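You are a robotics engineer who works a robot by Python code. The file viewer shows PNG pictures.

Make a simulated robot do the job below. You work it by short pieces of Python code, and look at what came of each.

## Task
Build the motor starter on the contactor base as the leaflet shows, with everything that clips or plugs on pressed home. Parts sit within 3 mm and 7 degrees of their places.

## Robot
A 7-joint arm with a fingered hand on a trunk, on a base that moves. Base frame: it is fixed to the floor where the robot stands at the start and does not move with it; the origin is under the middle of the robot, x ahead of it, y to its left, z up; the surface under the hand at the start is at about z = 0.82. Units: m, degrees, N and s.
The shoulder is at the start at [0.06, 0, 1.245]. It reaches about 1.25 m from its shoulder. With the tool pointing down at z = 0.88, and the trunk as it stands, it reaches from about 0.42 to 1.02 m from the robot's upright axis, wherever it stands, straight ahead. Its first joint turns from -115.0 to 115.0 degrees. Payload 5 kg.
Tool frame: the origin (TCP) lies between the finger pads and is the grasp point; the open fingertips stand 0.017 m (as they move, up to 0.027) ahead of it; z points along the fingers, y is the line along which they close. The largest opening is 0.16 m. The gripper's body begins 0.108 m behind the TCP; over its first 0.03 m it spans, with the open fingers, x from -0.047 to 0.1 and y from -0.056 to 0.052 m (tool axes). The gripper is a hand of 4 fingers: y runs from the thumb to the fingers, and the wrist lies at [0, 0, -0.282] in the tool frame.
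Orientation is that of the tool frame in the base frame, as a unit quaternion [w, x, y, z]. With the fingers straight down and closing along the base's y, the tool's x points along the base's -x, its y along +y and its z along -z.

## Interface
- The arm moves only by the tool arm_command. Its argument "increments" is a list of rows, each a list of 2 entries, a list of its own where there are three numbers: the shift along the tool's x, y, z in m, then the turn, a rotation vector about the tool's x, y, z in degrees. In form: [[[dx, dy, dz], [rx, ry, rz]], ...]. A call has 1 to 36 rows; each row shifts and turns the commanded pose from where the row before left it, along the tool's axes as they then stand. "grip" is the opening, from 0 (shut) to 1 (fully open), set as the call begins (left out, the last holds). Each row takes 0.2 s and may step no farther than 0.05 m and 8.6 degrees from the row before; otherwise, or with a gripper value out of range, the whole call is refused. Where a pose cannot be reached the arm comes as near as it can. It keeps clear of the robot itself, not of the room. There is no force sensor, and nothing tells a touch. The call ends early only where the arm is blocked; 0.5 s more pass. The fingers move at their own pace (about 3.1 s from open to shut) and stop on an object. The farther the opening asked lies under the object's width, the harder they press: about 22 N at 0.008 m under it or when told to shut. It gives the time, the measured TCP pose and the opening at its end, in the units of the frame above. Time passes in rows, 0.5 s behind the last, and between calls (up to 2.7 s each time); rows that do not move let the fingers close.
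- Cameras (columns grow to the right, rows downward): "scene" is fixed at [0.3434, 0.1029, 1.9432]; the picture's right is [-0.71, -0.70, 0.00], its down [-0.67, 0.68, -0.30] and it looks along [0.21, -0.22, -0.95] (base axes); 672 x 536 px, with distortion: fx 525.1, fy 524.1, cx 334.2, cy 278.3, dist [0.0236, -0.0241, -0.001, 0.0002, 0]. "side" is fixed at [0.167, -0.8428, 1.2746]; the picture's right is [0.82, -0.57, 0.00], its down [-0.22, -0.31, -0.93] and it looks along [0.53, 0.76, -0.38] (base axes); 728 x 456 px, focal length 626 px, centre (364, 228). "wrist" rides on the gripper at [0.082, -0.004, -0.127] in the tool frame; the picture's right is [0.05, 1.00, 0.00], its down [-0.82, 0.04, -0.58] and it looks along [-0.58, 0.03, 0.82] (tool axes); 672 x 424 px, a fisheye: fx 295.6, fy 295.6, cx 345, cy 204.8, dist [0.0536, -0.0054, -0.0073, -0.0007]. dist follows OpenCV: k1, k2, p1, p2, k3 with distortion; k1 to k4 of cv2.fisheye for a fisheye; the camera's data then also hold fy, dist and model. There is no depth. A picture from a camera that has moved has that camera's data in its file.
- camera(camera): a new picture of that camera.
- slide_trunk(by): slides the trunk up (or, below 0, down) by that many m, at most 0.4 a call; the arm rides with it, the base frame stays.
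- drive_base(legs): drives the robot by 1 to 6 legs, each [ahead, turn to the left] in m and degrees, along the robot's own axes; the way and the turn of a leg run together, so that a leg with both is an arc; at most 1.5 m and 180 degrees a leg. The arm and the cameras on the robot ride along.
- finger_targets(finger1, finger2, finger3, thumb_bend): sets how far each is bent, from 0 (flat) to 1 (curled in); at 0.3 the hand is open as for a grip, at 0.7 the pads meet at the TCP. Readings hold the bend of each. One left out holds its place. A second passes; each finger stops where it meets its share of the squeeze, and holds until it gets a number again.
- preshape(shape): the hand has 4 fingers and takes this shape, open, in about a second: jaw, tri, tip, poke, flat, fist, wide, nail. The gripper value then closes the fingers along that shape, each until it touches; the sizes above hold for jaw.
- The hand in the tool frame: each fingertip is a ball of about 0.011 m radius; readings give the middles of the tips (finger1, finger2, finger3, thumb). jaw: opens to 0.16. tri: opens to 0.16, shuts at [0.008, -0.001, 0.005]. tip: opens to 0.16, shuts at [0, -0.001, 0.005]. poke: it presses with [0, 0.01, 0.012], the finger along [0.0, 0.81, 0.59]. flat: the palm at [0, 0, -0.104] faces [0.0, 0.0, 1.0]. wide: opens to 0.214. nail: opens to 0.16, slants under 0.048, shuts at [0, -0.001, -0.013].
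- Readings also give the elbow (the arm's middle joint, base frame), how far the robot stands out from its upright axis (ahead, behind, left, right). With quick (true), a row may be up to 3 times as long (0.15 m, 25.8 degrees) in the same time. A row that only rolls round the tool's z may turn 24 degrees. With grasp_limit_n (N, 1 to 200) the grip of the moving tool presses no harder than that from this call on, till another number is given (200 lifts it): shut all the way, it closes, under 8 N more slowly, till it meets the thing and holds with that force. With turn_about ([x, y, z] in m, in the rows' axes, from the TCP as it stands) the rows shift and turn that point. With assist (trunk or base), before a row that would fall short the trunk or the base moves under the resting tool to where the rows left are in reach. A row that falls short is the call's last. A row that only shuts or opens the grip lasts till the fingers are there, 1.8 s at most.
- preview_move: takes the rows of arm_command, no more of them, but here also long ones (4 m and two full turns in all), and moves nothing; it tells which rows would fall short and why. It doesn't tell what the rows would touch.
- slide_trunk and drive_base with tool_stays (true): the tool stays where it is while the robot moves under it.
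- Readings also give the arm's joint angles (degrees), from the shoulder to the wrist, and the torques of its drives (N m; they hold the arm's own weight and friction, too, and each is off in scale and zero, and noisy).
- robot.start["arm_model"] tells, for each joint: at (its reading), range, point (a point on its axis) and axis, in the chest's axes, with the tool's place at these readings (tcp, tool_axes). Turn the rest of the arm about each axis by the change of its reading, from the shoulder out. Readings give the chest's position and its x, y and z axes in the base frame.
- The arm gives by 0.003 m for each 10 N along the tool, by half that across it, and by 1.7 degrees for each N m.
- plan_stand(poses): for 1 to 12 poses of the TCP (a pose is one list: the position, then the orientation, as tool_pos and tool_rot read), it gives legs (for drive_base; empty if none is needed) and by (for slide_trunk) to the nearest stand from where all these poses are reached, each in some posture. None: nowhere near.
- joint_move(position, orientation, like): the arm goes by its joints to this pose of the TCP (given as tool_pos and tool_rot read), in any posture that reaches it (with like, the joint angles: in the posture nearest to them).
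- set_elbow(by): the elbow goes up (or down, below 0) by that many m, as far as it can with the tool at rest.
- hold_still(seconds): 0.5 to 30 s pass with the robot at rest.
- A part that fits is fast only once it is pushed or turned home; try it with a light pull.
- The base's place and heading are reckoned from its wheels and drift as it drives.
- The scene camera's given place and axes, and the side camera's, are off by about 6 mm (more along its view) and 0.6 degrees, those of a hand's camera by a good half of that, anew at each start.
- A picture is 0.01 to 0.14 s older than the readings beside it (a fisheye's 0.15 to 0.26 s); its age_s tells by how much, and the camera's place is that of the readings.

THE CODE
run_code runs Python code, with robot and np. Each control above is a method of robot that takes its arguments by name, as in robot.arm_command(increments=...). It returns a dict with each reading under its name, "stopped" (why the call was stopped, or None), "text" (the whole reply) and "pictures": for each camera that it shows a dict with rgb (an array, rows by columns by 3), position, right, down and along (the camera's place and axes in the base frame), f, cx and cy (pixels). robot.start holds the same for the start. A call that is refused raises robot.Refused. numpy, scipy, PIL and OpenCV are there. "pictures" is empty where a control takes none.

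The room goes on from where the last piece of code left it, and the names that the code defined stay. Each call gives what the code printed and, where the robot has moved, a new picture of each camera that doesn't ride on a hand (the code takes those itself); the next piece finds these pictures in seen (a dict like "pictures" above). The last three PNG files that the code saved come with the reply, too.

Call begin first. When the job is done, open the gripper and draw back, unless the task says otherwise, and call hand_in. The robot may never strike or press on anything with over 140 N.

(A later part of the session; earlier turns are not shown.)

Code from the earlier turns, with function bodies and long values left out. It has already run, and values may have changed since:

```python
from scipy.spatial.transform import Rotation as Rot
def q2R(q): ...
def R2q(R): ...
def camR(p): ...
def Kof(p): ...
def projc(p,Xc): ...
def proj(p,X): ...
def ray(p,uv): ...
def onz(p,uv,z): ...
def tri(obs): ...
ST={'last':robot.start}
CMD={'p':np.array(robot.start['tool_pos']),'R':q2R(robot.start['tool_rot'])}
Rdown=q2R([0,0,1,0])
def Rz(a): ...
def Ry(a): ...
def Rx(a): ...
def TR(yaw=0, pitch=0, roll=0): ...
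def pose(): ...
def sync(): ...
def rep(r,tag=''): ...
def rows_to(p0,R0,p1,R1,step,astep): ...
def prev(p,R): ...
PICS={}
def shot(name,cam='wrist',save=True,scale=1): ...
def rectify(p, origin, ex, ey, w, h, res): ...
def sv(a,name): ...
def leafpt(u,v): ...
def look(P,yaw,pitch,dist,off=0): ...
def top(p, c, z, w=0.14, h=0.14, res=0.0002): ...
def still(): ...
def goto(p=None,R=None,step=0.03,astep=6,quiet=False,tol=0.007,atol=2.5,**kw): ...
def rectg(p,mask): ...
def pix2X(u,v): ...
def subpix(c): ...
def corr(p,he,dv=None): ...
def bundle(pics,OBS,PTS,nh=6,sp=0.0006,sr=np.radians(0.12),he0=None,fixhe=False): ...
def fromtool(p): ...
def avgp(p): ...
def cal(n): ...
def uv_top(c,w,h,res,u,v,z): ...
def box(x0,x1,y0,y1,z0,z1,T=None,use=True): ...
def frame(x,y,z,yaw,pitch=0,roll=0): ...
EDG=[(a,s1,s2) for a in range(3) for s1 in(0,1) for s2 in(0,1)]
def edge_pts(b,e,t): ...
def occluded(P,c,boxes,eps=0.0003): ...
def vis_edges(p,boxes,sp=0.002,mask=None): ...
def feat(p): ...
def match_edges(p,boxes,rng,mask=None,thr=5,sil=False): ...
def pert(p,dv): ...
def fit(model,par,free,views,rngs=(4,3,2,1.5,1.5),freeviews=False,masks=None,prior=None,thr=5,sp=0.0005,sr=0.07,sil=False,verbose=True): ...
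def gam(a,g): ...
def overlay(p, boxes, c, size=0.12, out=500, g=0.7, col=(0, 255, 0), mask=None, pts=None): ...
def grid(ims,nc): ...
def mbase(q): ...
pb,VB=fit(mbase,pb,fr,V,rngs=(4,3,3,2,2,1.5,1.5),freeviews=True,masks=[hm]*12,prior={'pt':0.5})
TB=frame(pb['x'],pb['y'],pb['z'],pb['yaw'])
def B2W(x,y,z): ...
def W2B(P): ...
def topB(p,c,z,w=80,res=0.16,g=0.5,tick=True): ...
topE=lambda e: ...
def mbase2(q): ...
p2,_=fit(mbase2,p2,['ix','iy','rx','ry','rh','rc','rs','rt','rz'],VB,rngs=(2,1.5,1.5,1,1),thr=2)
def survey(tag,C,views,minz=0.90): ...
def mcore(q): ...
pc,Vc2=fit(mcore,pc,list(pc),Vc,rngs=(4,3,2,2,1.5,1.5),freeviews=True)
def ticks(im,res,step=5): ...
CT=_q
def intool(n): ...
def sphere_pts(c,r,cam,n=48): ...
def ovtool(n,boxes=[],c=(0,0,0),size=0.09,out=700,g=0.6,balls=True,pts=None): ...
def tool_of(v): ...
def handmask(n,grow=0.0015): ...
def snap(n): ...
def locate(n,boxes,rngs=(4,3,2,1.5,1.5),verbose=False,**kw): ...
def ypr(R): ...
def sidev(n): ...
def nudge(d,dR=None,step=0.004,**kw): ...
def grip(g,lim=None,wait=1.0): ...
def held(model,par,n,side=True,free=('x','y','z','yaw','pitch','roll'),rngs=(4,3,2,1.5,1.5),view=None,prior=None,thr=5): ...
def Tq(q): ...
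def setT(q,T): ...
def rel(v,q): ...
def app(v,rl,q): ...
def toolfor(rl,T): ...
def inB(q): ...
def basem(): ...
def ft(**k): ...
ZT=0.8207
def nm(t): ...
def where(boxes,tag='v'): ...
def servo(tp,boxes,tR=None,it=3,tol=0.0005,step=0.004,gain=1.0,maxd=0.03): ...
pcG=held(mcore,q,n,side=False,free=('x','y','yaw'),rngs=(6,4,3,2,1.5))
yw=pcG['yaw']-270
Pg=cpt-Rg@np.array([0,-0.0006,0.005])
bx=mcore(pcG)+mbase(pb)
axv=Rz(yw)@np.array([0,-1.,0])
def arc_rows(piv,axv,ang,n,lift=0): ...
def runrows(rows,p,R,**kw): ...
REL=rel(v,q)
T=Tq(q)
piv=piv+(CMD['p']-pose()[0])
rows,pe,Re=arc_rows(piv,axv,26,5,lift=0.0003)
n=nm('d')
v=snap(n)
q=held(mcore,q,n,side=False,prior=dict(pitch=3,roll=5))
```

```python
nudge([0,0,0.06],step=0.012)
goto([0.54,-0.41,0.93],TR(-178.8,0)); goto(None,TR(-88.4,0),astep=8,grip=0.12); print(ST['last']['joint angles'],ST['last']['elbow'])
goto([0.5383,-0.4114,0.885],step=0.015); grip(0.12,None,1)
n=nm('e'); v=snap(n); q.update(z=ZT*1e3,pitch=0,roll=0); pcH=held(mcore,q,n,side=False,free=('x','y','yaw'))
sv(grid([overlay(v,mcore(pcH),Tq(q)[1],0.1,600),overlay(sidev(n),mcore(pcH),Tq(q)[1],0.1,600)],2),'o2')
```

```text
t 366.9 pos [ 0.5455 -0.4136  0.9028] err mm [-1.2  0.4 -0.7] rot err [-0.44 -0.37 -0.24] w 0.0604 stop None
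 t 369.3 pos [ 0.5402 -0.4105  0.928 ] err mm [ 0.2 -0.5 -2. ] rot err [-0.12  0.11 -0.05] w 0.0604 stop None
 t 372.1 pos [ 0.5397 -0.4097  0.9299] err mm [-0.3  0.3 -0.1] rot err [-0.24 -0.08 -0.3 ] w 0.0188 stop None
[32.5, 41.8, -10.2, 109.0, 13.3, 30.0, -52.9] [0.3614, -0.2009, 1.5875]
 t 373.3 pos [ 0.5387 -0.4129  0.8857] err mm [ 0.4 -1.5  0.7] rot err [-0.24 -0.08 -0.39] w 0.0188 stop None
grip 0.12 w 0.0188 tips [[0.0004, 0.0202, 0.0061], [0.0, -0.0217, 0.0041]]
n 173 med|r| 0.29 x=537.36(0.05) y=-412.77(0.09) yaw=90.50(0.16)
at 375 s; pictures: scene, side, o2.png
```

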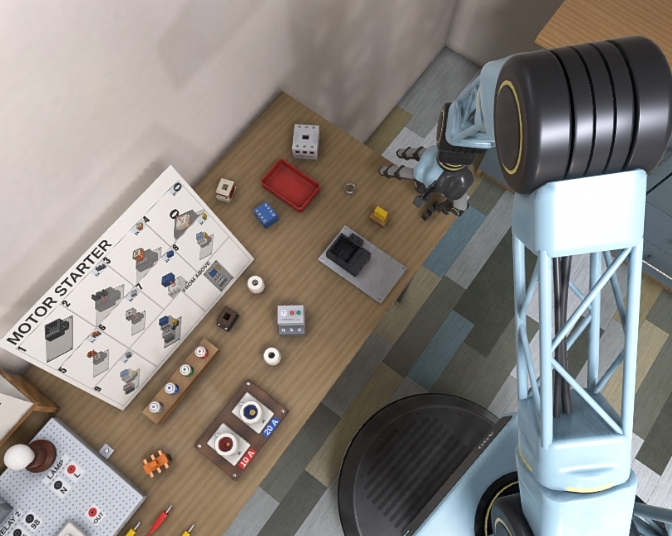

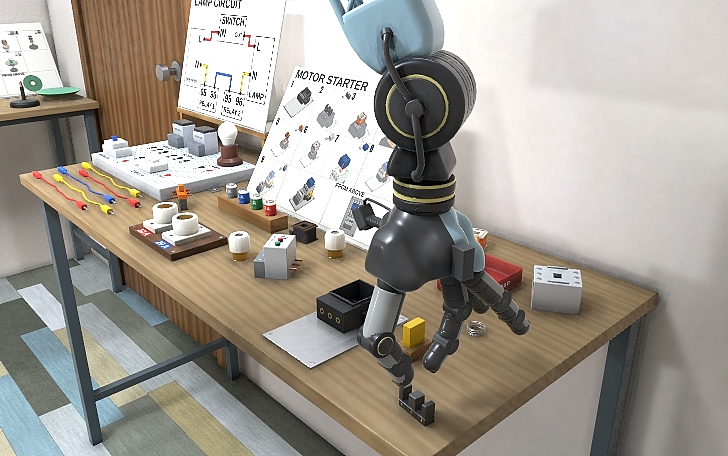

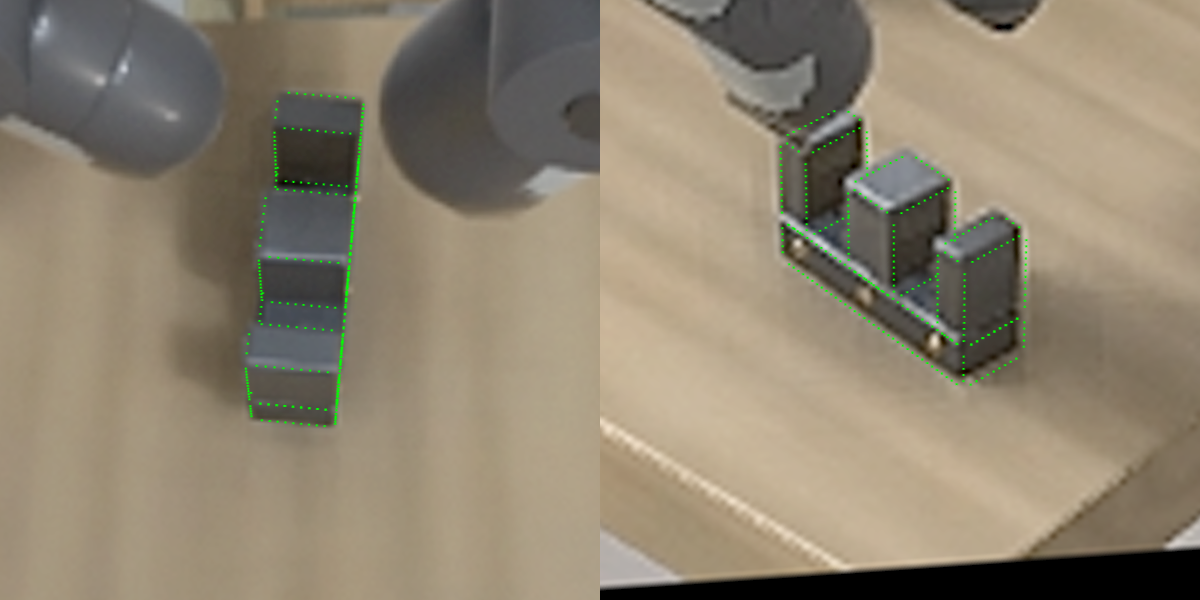

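```python
pcH['x']=537.8;pcH['y']=-412.2; bx=mcore(pcH)
Rg=TR(pcH['yaw']-180,0,3.2); goto([0.5378,-0.4122,0.865],Rg,step=0.01)
servo([0.5378,-0.4122,0.860],bx,it=1)
n,v,P,R=servo([0.5378,-0.4122,0.8477],bx,it=2)
REL=rel(v,pcH)
grip(0.04,20,1.5); print(ST['last']['fingertips'])
def inhand(model,par,n,rl,free=('x','y','z','yaw','pitch','roll'),rngs=(3,2,1.5,1.5),thr=5,view=None):
    v=view or cal(n); q,_=fit(model,app(v,rl,par),list(free),[v],rngs=rngs,masks=[handmask(n)],prior=dict(pitch=3,roll=3,yaw=3),verbose=False,thr=thr)
    r2=rel(v,q); e=Rot.from_matrix(Rdown@r2[0]).as_euler('ZYX',degrees=True)
    print(' t',ST['last']['t'],'w',ST['last']['gripper_width'],'in tool',(r2[1]*1000).round(2),e.round(2),'px',proj(CT,r2[1]).round(2)[0],'world z',round(q['z'],2),'tilt',round(q['pitch'],2),round(q['roll'],2))
    return q,r2
n=nm('e'); snap(n); q,REL=inhand(mcore,pc,n,REL)
nudge([0,0,0.004],step=0.002)
for i in range(5):
    n=nm('e'); v=snap(n); q,REL=inhand(mcore,pc,n,REL); ST['last']=robot.hold_still(seconds=4)
sv(grid([overlay(v,mcore(q),Tq(q)[1]+[0,0,0.015],0.08,600),overlay(sidev(n),mcore(q),Tq(q)[1]+[0,0,0.015],0.08,600)],2),'o2')
```

```text
t 376.1 pos [ 0.5374 -0.4116  0.8648] err mm [-0.4  0.6 -0.2] rot err [-0.16 -0.04 -0.42] w 0.0189 stop None
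 at [ 0.5381 -0.4119  0.8655] ypr [-89.96   0.17   3.28] d [-0.33 -0.29 -5.53] vs reading [ 0.5 -0.9  0.4]
 at [ 0.5374 -0.4116  0.8587] ypr [-89.91   0.17   3.25] d [ 0.4 -0.6  1.3] vs reading [ 0.5  0.3 -0.3]
 at [ 0.5374 -0.4116  0.8588] ypr [-89.91   0.17   3.25] d [  0.39  -0.57 -11.06] vs reading [ 0.5  0.3 -0.3]
 at [ 0.5374 -0.4125  0.8473] ypr [-89.91   0.14   3.26] d [0.45 0.28 0.4 ] vs reading [ 0.8 -0.7  0.3]
grip 0.04 w 0.0123 tips [[0.0001, 0.0151, 0.0041], [-0.0003, -0.0159, 0.0033]]
[[0.0293, 0.095, 0.0044], [0.0001, 0.0151, 0.0041], [-0.0302, 0.0986, 0.0029], [-0.0003, -0.0159, 0.0033]]
 t 383.0 w 0.0123 in tool [ 0.15 -1.2  25.67] [179.48   0.49   4.54] px [344.35 166.78] world z 821.03 tilt 0.6 1.29
 t 383.7 pos [ 0.5376 -0.4134  0.8523] err mm [-0.3 -0.3 -0.1] rot err [-0.16 -0.04 -0.42] w 0.0123 stop None
 t 384.2 w 0.0123 in tool [-0.15 -0.6  26.09] [-179.43    0.58    2.77] px [345.34 166.95] world z 825.11 tilt 0.72 -0.51
 t 388.7 w 0.0123 in tool [-0.11 -0.39 26.05] [-179.08    0.53    1.9 ] px [345.7  166.95] world z 825.16 tilt 0.69 -1.38
 t 393.2 w 0.0123 in tool [-0.12 -0.36 26.07] [-179.07    0.54    1.83] px [345.75 166.94] world z 825.19 tilt 0.7 -1.45
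 t 397.7 w 0.0123 in tool [-0.12 -0.35 26.07] [-179.05    0.54    1.79] px [345.78 166.94] world z 825.19 tilt 0.7 -1.49
 t 402.2 w 0.0123 in tool [-0.13 -0.37 26.09] [-179.06    0.54    1.82] px [345.74 166.95] world z 825.18 tilt 0.7 -1.46
at 406 s; pictures: scene, side, o2.png
```

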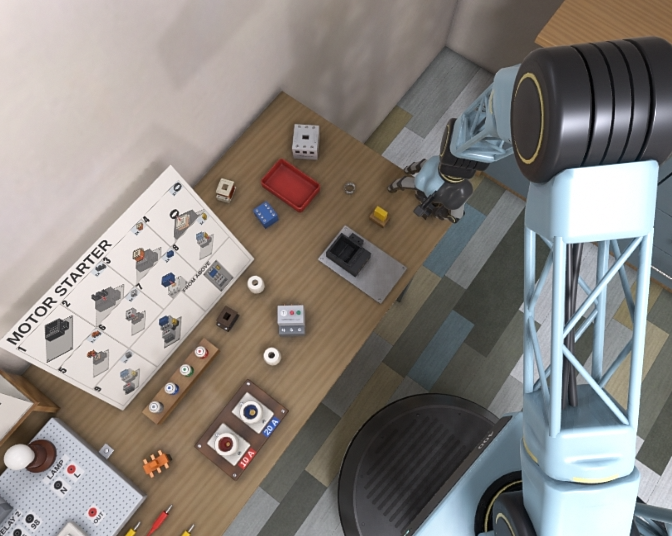

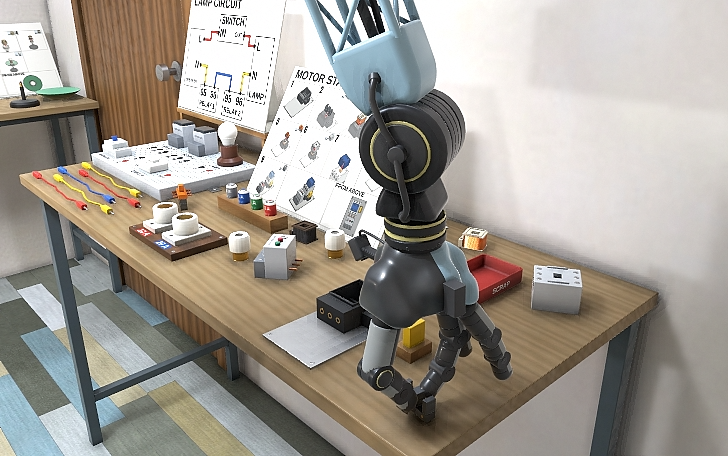

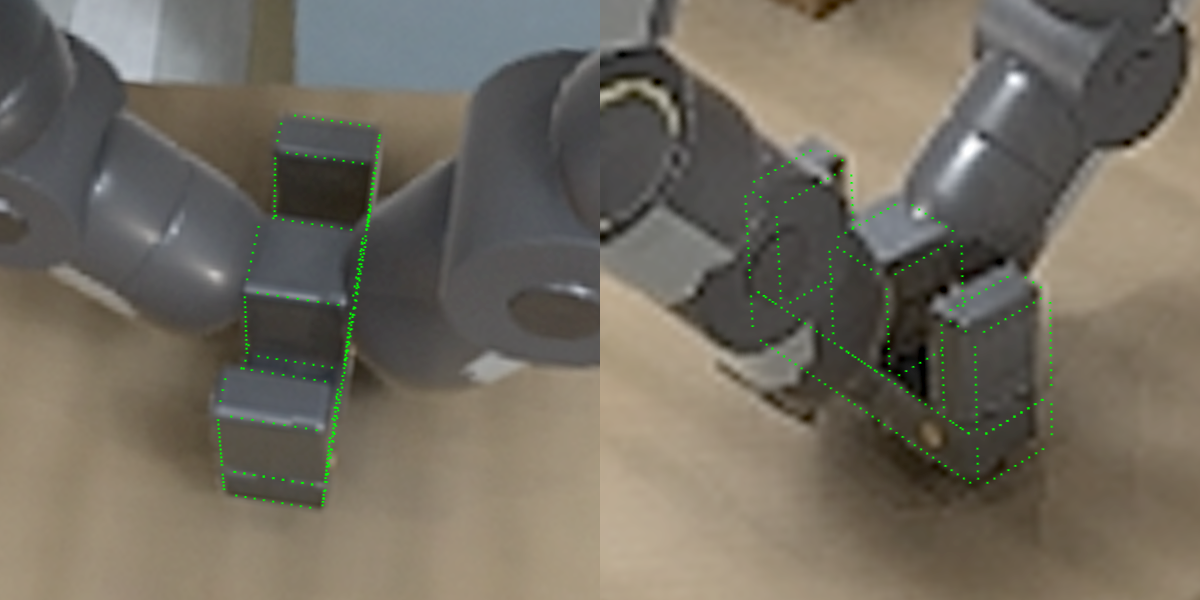

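```python
nudge([0,0,0.002],Rot.from_rotvec(Rz(-89.5)@np.array([np.radians(-1.45),0,0])).as_matrix(),step=0.002)
ST['last']=robot.hold_still(seconds=2)
n=nm('e'); v0=snap(n); q0,REL=inhand(mcore,pc,n,REL)
grip(0.06,None,2)
n=nm('e'); v0=snap(n); q0,REL=inhand(mcore,pc,n,REL)
grip(0.105,None,1.5)
n=nm('e'); v=snap(n); 
v=dict(v0); v.pop('feat',None); v['rgb']=PICS[n]['rgb']
q=dict(q0); q.update(z=ZT*1e3,pitch=0,roll=0); q=held(mcore,q,n,side=False,view=v,prior=dict(pitch=3,roll=3))
print('before',[round(q0[k],2) for k in('x','y','z','yaw','pitch','roll')],'after',[round(q[k],2) for k in('x','y','z','yaw','pitch','roll')])
sv(grid([overlay(v,mcore(q),Tq(q)[1]+[0,0,0.015],0.08,600),overlay(sidev(n),mcore(q),Tq(q)[1]+[0,0,0.015],0.08,600)],2),'o2')
```

```text
t 406.9 pos [ 0.5381 -0.4141  0.8538] err mm [ 0.2 -1.  -0.6] rot err [-0.   -0.19 -0.34] w 0.0123 stop None
 t 409.4 w 0.0123 in tool [-0.22 -0.32 26.18] [-179.01    0.61    1.62] px [345.81 167.02] world z 827.49 tilt 0.74 -0.23
grip 0.06 w 0.011 tips [[-0.0003, 0.0165, 0.0058], [-0.0002, -0.0169, 0.0036]]
 t 412.6 w 0.0103 in tool [ 0.09 -1.23 26.65] [-179.72    0.98    4.48] px [344.29 166.08] world z 826.98 tilt 1.09 2.63
grip 0.105 w 0.0158 tips [[0.0002, 0.0192, 0.0062], [0.0002, -0.0212, 0.0049]]
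n 138 med|r| 0.43 x=538.79(0.09) y=-412.58(0.32) z=821.78(0.52) yaw=89.40(0.19) pitch=0.51(0.41) roll=-1.17(0.38)
before [np.float64(537.97), np.float64(-412.62), np.float64(826.98), np.float64(90.38), np.float64(1.09), np.float64(2.63)] after [np.float64(538.79), np.float64(-412.58), np.float64(821.78), np.float64(89.4), np.float64(0.51), np.float64(-1.17)]
at 416 s; pictures: scene, side, o2.png
```

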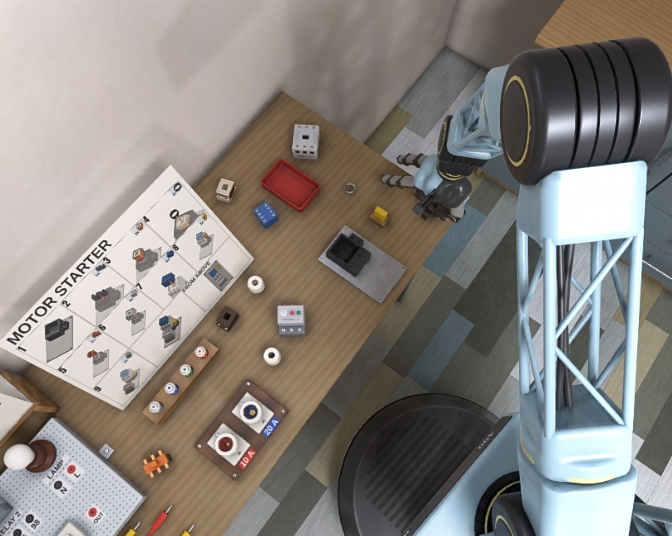

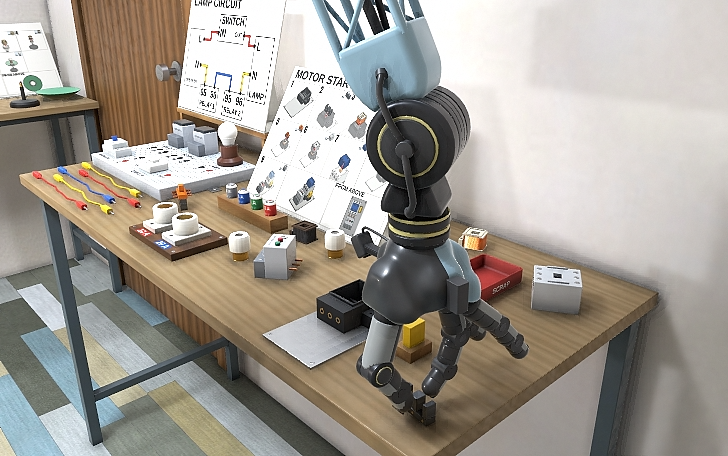

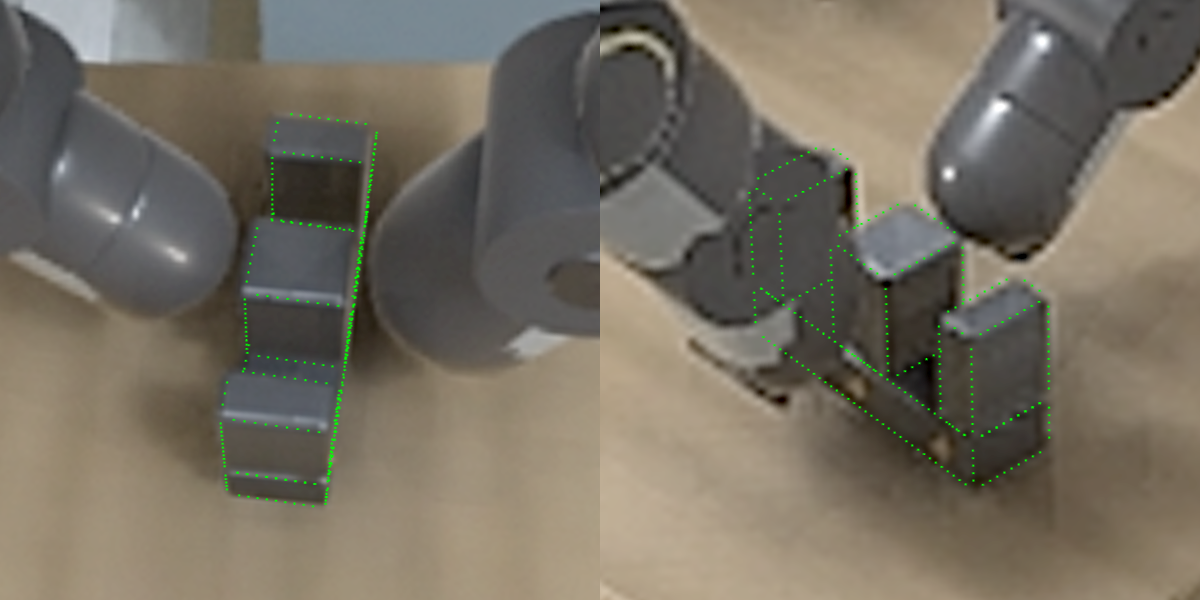

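```python
def vis_edges(p,boxes,sp=0.002,mask=None,graze=0.13):
    out=[];c=p['position']
    for bi,b in enumerate(boxes):
        if b['use'] is False: continue
        cl=(c-b['T'][1])@b['T'][0]; D=np.linalg.norm(cl-(b['lo']+b['hi'])/2)
        for e in EDG:
            if callable(b['use']) and not b['use'](e): continue
            a,s1,s2=e; o=[i for i in range(3) if i!=a]
            dd=[((cl[o[k]]-b['hi'][o[k]]) if s else (b['lo'][o[k]]-cl[o[k]]))/D for k,s in enumerate((s1,s2))]
            f=[d>0 for d in dd]
            if not any(f): continue
            if all(f) and min(dd)<graze: continue
            L=b['hi'][a]-b['lo'][a]; n=int((L-0.002)/sp)
            if n<1: continue
            t=(0.001+(np.arange(n)+0.5)/n*(L-0.002))/L; P=edge_pts(b,e,t); ok=~occluded(P,c,boxes)
            uv=proj(p,P); h,w=p['rgb'].shape[:2]; ok&=(uv[:,0]>4)&(uv[:,0]<w-5)&(uv[:,1]>4)&(uv[:,1]<h-5)
            if mask is not None: ok[ok]&=mask[uv[ok,1].astype(int),uv[ok,0].astype(int)]==0
            if ok.any(): out.append((bi,e,t[ok],not all(f)))
    return out
grip(0.125,None,1)
nudge([0,0,0.008])
pcH=dict(pc); pcH.update(x=538.6,y=-412.4,z=ZT*1e3,yaw=90.0,pitch=0,roll=0)
Rg=TR(-90,0,4.2); goto(None,Rg)
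n=nm('e'); v=snap(n); pcH=held(mcore,pcH,n,side=False,free=('x','y','yaw')); bx=mcore(pcH)
tp=np.array([pcH['x']*1e-3,pcH['y']*1e-3,0.8482]); Rg=TR(pcH['yaw']-180,0,4.2)
n,v,P,R=servo(tp,bx,Rg,it=4,tol=0.0004)
REL=rel(v,pcH); print(REL[1]*1000); REL0=REL
grip(0.056,20,2.5); print(ST['last']['fingertips'])
n=nm('e'); snap(n); q,REL=inhand(mcore,pc,n,REL)
nudge([0,0,0.004],step=0.002)
for i in range(3):
    n=nm('e'); v=snap(n); q,REL=inhand(mcore,pc,n,REL); ST['last']=robot.hold_still(seconds=4)
nudge([0.02,0.01,0],Rz(6),step=0.008); 
n=nm('e'); v=snap(n); q,REL=inhand(mcore,pc,n,REL)
sv(grid([overlay(v,mcore(q),Tq(q)[1]+[0,0,0.015],0.08,600),overlay(sidev(n),mcore(q),Tq(q)[1]+[0,0,0.015],0.08,600)],2),'o2')
```

```text
grip 0.125 w 0.019 tips [[-0.0003, 0.0218, 0.0058], [-0.0001, -0.0231, 0.005]]
 t 418.3 pos [ 0.5378 -0.4127  0.8619] err mm [-0.1  0.4 -0.5] rot err [-0.08 -0.28 -0.34] w 0.0191 stop None
 t 419.0 pos [ 0.5364 -0.4124  0.8627] err mm [-1.5  0.7  0.3] rot err [-0.15 -0.18 -0.25] w 0.0191 stop None
n 105 med|r| 0.45 x=537.87(0.08) y=-413.09(0.08) yaw=89.53(0.27)
 at [ 0.5363 -0.4124  0.8622] ypr [-90.24   0.18   4.3 ] d [  1.6   -0.72 -14.03] vs reading [-0.  -0.3 -0.5]
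 at [ 0.5379 -0.4127  0.8479] ypr [-90.28   0.15   4.3 ] d [-0.04 -0.39  0.33] vs reading [-0.6  0.1  0.1]
[-0.3178 -2.0741 27.0911]
grip 0.056 w 0.0108 tips [[0.0004, 0.0162, 0.006], [-0.0002, -0.017, 0.0036]]
[[0.0302, 0.0955, 0.0041], [0.0004, 0.0162, 0.006], [-0.0292, 0.0955, 0.004], [-0.0002, -0.017, 0.0036]]
 t 426.6 w 0.0108 in tool [-0.1  -1.76 26.12] [179.4   -0.29   6.42] px [343.36 166.75] world z 820.79 tilt -0.18 2.09
 t 427.2 pos [ 0.5375 -0.4139  0.8526] err mm [-2.  -0.1  0.2] rot err [-0.15 -0.17 -0.33] w 0.0108 stop None
 t 427.7 w 0.0108 in tool [-0.11 -1.47 26.14] [-179.67   -0.36    5.63] px [343.85 166.77] world z 825.64 tilt -0.18 1.31
 t 432.2 w 0.0108 in tool [-0.13 -1.45 26.17] [-179.62   -0.34    5.09] px [343.89 166.78] world z 825.6 tilt -0.16 0.77
 t 436.7 w 0.0108 in tool [-0.13 -1.51 26.17] [-179.83   -0.28    5.22] px [343.79 166.78] world z 825.6 tilt -0.11 0.9
 t 441.8 pos [ 0.5602 -0.4039  0.8528] err mm [ 0.7 -0.1  0.4] rot err [-0.12  0.06 -0.49] w 0.0108 stop None
 t 442.3 w 0.0108 in tool [-0.1  -1.6  26.16] [179.84  -0.29   5.38] px [343.64 166.73] world z 825.75 tilt -0.16 1.21
at 442 s; pictures: scene, side, o2.png
```

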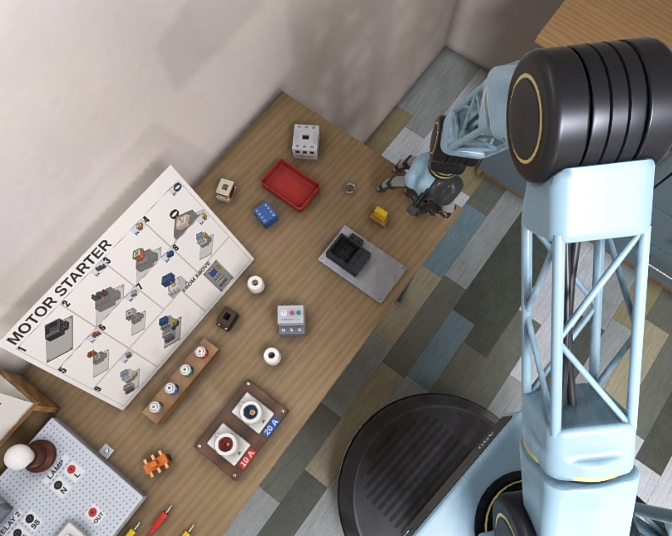

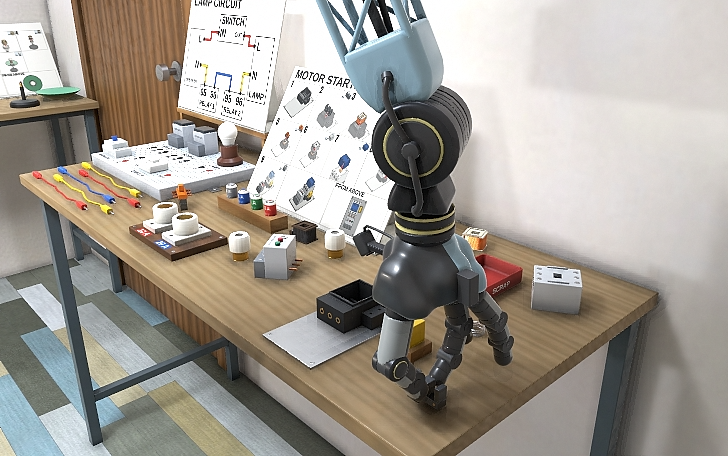

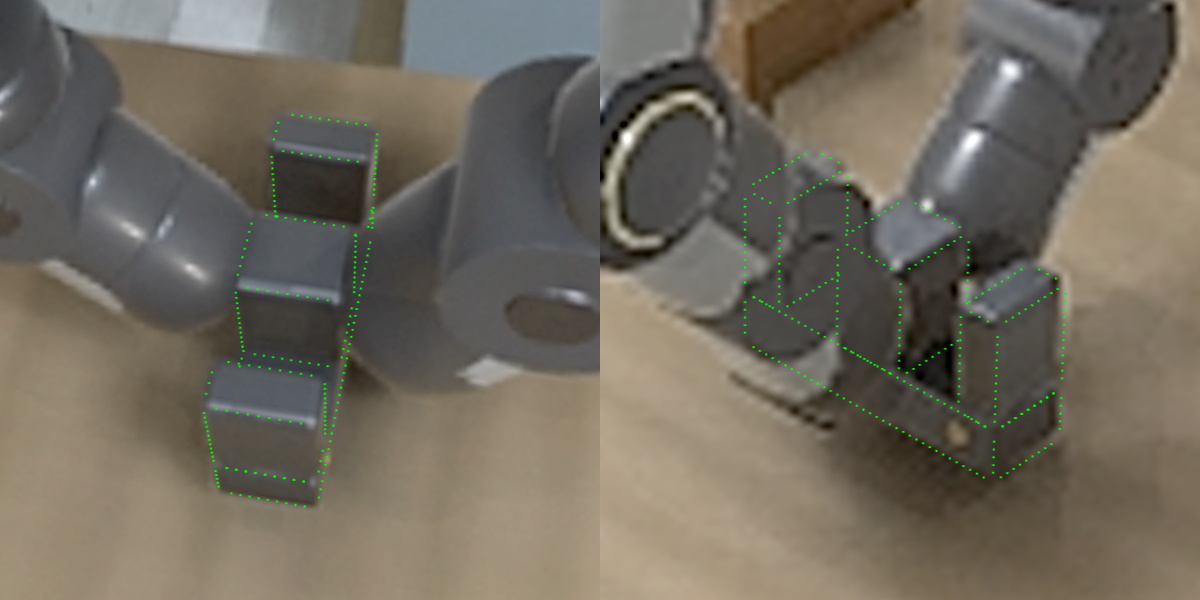

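```python
def needhold(lo,hi):
    w=ST['last']['gripper_width']; assert lo<w<hi,('width',w)
nudge([0,0,0.06],step=0.008); needhold(0.0098,0.014)
Rr=Rdown.T@Rot.from_euler('ZYX',[180,0,4.8],degrees=True).as_matrix(); REL=(Rr,np.array([-0.1,-1.4,26.15])*1e-3)
Tt=(TB[0]@Rz(90),B2W(-0.15,0,60)); P,R=toolfor(REL,Tt); print(P,ypr(R))
goto(P,R,step=0.012,astep=3); needhold(0.0098,0.014)
goto(P-[0,0,0.016],step=0.005)
def baseocc(q=None):
    return mbase(pb)+[dict(b,use=False) for b in mbase2(p2)[4:8]]
def meas(model,par,rl,extra=[],tag='m'):
    n=nm(tag); v=snap(n); v=locate(n,mbase(pb)+extra+[dict(b,use=False) for b in model(app(v,rl,par))]); q=app(v,rl,par)
    print(' part in base frame',*inB(q),'w',ST['last']['gripper_width']); return n,v,q
n,v,q=meas(mcore,pc,REL); q2,r2=inhand(mcore,pc,n,REL,view=v,thr=3); print(inB(q2))
sv(grid([overlay(v,mcore(q)+mbase(pb),B2W(0,0,45),0.1,750,g=0.55),overlay(sidev(n),mcore(q)+mbase(pb),B2W(0,0,45),0.1,750,g=0.55)],2),'o2')
```

```text
t 444.3 pos [ 0.5578 -0.4025  0.9123] err mm [-1.7  1.3 -0.1] rot err [-0.12  0.05 -0.57] w 0.0108 stop None
[ 0.6033 -0.1979  0.9107] [-82.4327  -0.       4.8   ]
 t 448.3 pos [ 0.603  -0.1989  0.91  ] err mm [-0.3 -1.  -0.7] rot err [-0.46 -0.1  -0.28] w 0.0108 stop None
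 t 449.7 pos [ 0.6016 -0.1972  0.8934] err mm [-1.7  0.7 -1.3] rot err [-0.39 -0.02 -0.12] w 0.0108 stop None
 part in base frame [-0.75  1.16 42.39] [89.83  0.29 -0.03] w 0.0108
 t 450.2 w 0.0108 in tool [ 0.19 -1.68 25.52] [179.87  -0.32   6.56] px [343.52 166.81] world z 867.49 tilt -0.04 1.73
(array([-1.08,  1.45, 43.  ]), array([89.73, -0.04,  1.73]))
at 450 s; pictures: scene, side, o2.png
```

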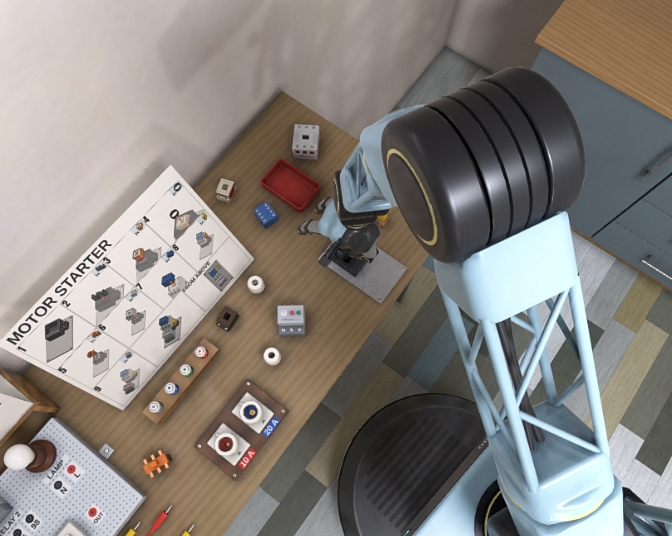

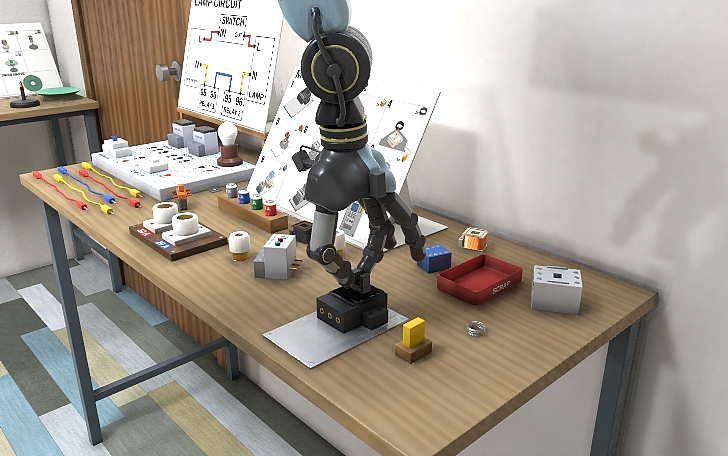

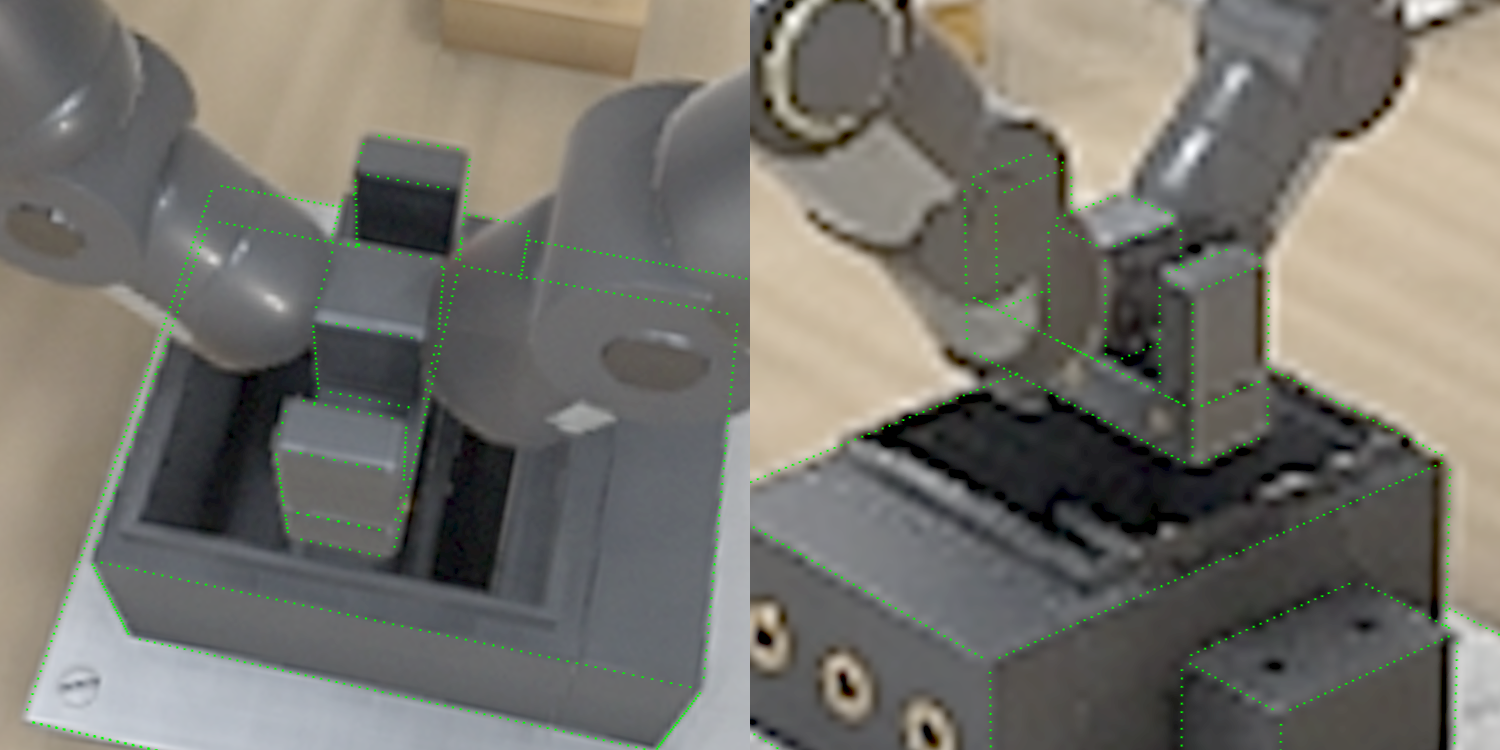

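```python
def pservo(model,par,rl,xyz,yaw,it=6,tol=(0.35,0.35,0.8),gain=0.85,extra=[],step=0.003,rot=True,hold=None,pitch=0,roll=0):
    Tt=(TB[0]@Rz(yaw)@Ry(pitch)@Rx(roll),B2W(*xyz))
    for i in range(it+1):
        n,v,q=meas(model,par,rl,extra)
        if hold: needhold(*hold)
        T=Tq(q); d=Tt[1]-T[1]; dR=Tt[0]@T[0].T; ang=np.degrees(Rot.from_matrix(dR).magnitude())
        if i==it or ((abs(d@TB[0]*1000)<np.array(tol)).all() and (ang<0.7 or not rot)): break
        assert np.linalg.norm(d)<0.04
        if rot and ang>0.5:
            P,R=tool_of(v); dp=(Tt[1]+dR@(P-T[1]))-P; nudge(dp*(gain if np.linalg.norm(dp)<0.003 else 1),dR,step=step,quiet=True)
        else: nudge(d*(gain if np.linalg.norm(d)<0.003 else 1),step=step,quiet=True)
    return n,v,q
def show(n,v,boxes,c,size=0.1,g=0.55,name='o2',out=750):
    sv(grid([overlay(v,boxes,c,size,out,g=g),overlay(sidev(n),boxes,c,size,out,g=g)],2),name)
H=(0.0098,0.014)
n,v,q=pservo(mcore,pc,REL,(-0.2,0,39.5),90,hold=H)
n,v,q=pservo(mcore,pc,REL,(-0.2,0,34),90,hold=H,it=3,tol=(0.6,0.4,1))
q2,r2=inhand(mcore,pc,n,REL,view=v,thr=3); print(inB(q2))
show(n,v,mcore(q)+mbase(pb),B2W(0,0,40))
```

```text
part in base frame [-0.69  1.12 42.37] [89.82  0.33 -0.01] w 0.0108
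 part in base frame [ 0.   -0.27 39.85] [89.83  0.43 -0.02] w 0.0108
 part in base frame [-0.01 -0.27 39.88] [89.83  0.43 -0.02] w 0.0108
 part in base frame [-0.27  0.64 34.55] [89.86  0.34 -0.01] w 0.0108
 part in base frame [-0.38 -0.92 34.08] [89.85  0.35 -0.01] w 0.0108
 part in base frame [-0.68 -0.08 33.35] [89.84  0.36 -0.  ] w 0.0108
 t 455.7 w 0.0108 in tool [ 1.37 -1.71 24.29] [-179.94   -1.16    6.15] px [343.6 166. ] world z 859.65 tilt -0.79 1.35
(array([-1.14,  1.4 , 35.17]), array([90.  , -0.79,  1.35]))
at 456 s; pictures: scene, side, o2.png
```

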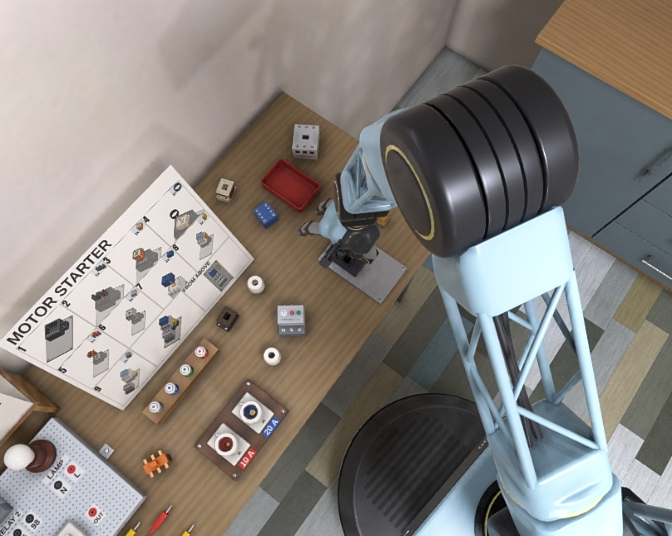

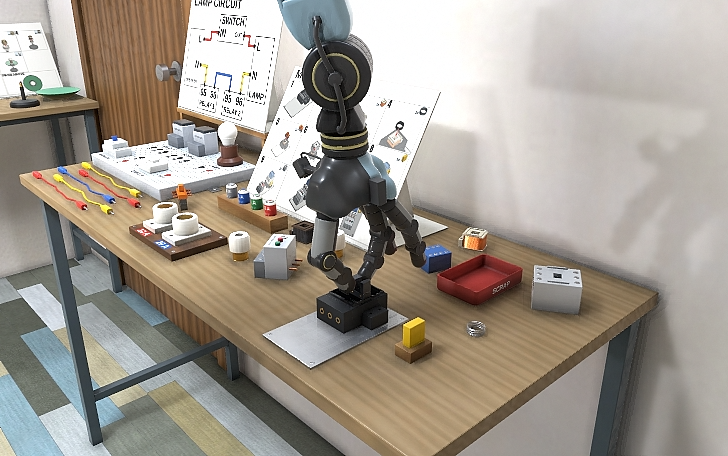

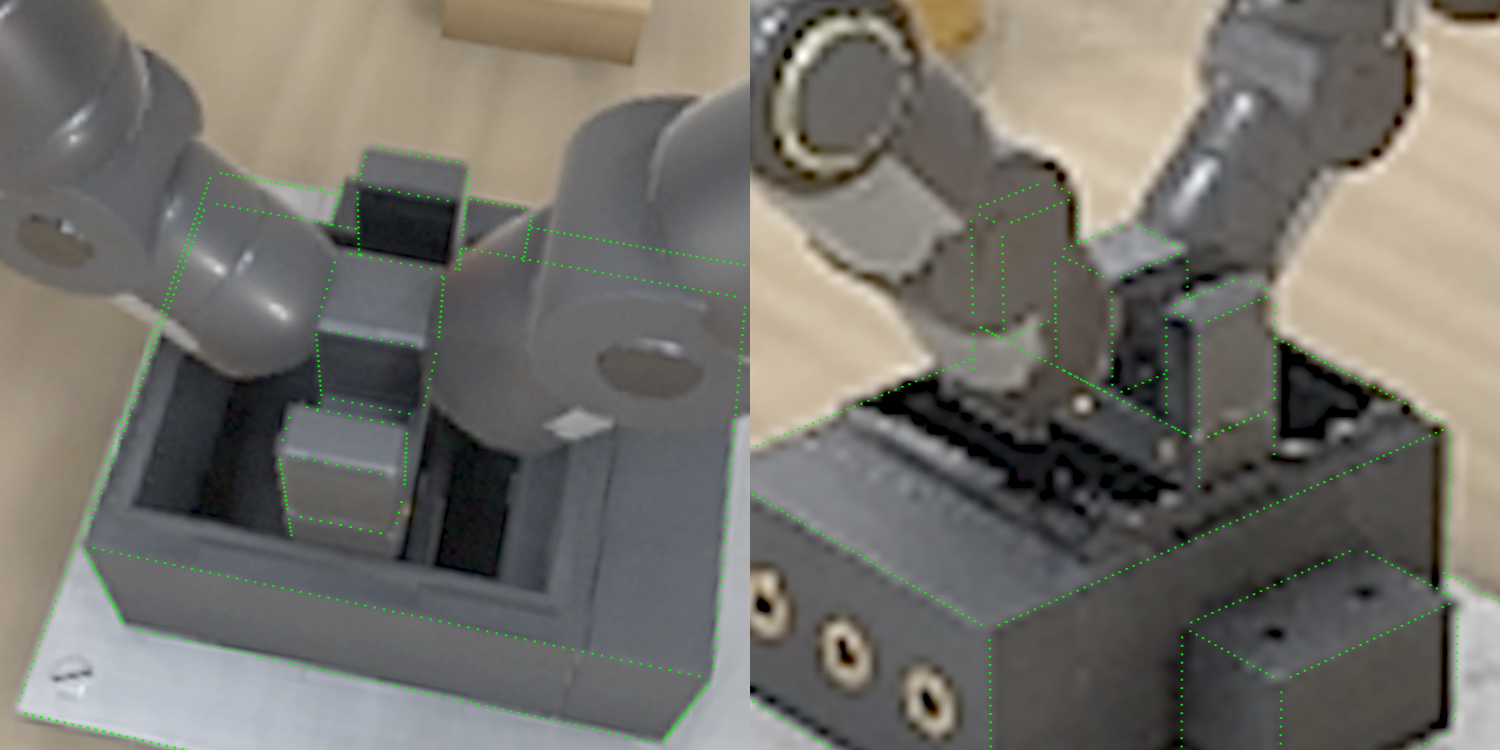

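```python
n,v,q=pservo(mcore,pc,REL,(-0.15,0,28.0),90,hold=H,it=6,tol=(0.25,0.5,0.7))
print(ST['last']['fingertips'])
ribs=[dict(b,col=(255,255,0)) for b in mbase2(p2)]
show(n,v,mcore(q)+ribs,B2W(0,0,35),0.08)
```

```text
part in base frame [-0.7  -0.11 33.38] [89.84  0.37 -0.01] w 0.0108
 part in base frame [ 0.7   0.63 28.39] [89.85  0.28  0.06] w 0.0108
 part in base frame [-0.16 -0.4  28.1 ] [89.84  0.3   0.  ] w 0.0108
[[0.0302, 0.0955, 0.0041], [0.0004, 0.0162, 0.006], [-0.0292, 0.0955, 0.004], [-0.0002, -0.017, 0.0036]]
at 459 s; pictures: scene, side, o2.png
```

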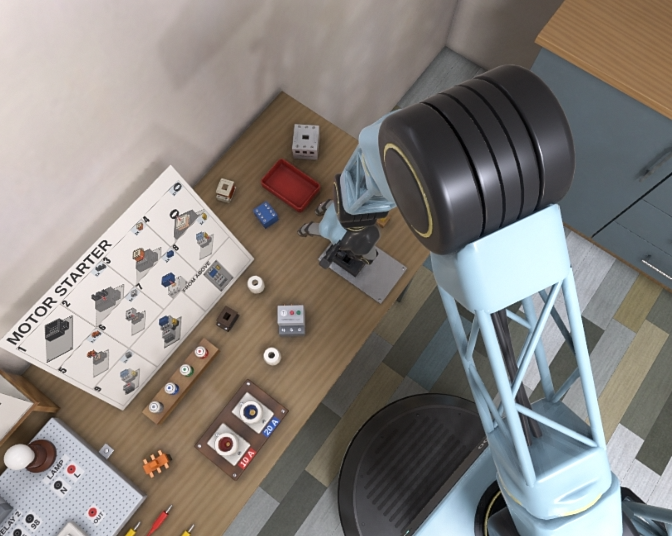

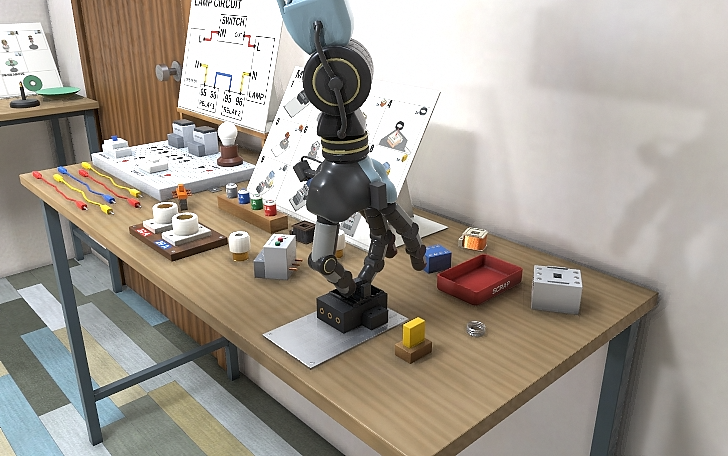

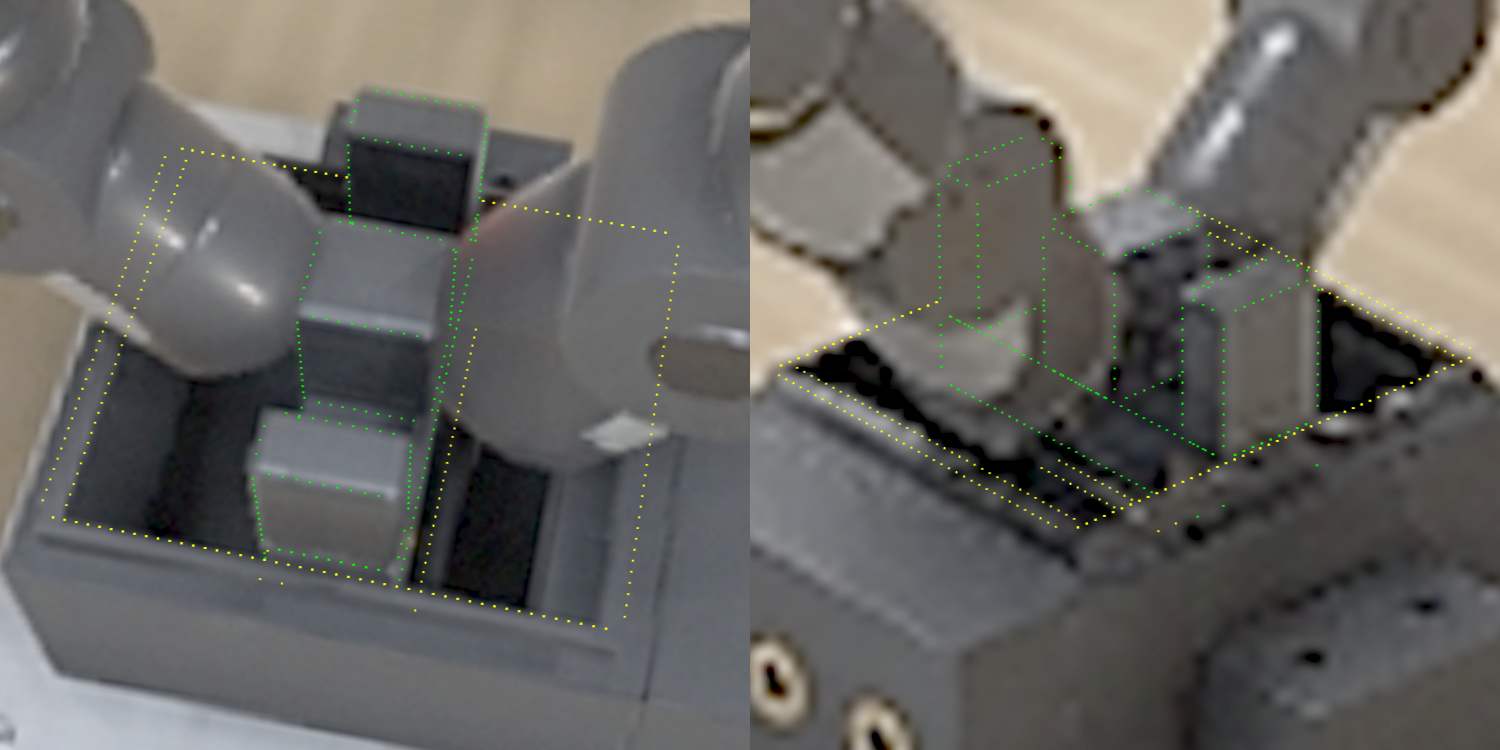

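```python
grip(0.1,None,1.0)
nudge([0,0,0.03],step=0.008); grip(0.6,None,1.5)
P,R=look(B2W(0,0,20),-82.4,-30,0.22); goto(P,R)
n=nm('k'); snap(n); v=locate(n,mbase(pb))
q=setT(pc,(TB[0]@Rz(90),B2W(0,0,4)))
sv(grid([topB(v,(0,0),29.5,g=0.55,res=0.11),overlay(sidev(n),mcore(q)+baseocc(),B2W(0,0,30),0.08,727,g=0.55)],2),'o2')
```

```text
grip 0.1 w 0.0153 tips [[-0.0001, 0.018, 0.0058], [0.0, -0.0205, 0.0039]]
 t 461.9 pos [ 0.6023 -0.1977  0.9104] err mm [-1.5  1.2  0.7] rot err [-0.39 -0.01 -0.2 ] w 0.0154 stop None
grip 0.6 w 0.0941 tips [[-0.0001, 0.0571, 0.006], [-0.0005, -0.0604, 0.0043]]
 t 466.9 pos [ 0.5993 -0.1864  0.9128] err mm [-0.7 -0.7  0.3] rot err [-0.01 -0.07 -0.15] w 0.0943 stop None
at 467 s; pictures: scene, side, o2.png
```

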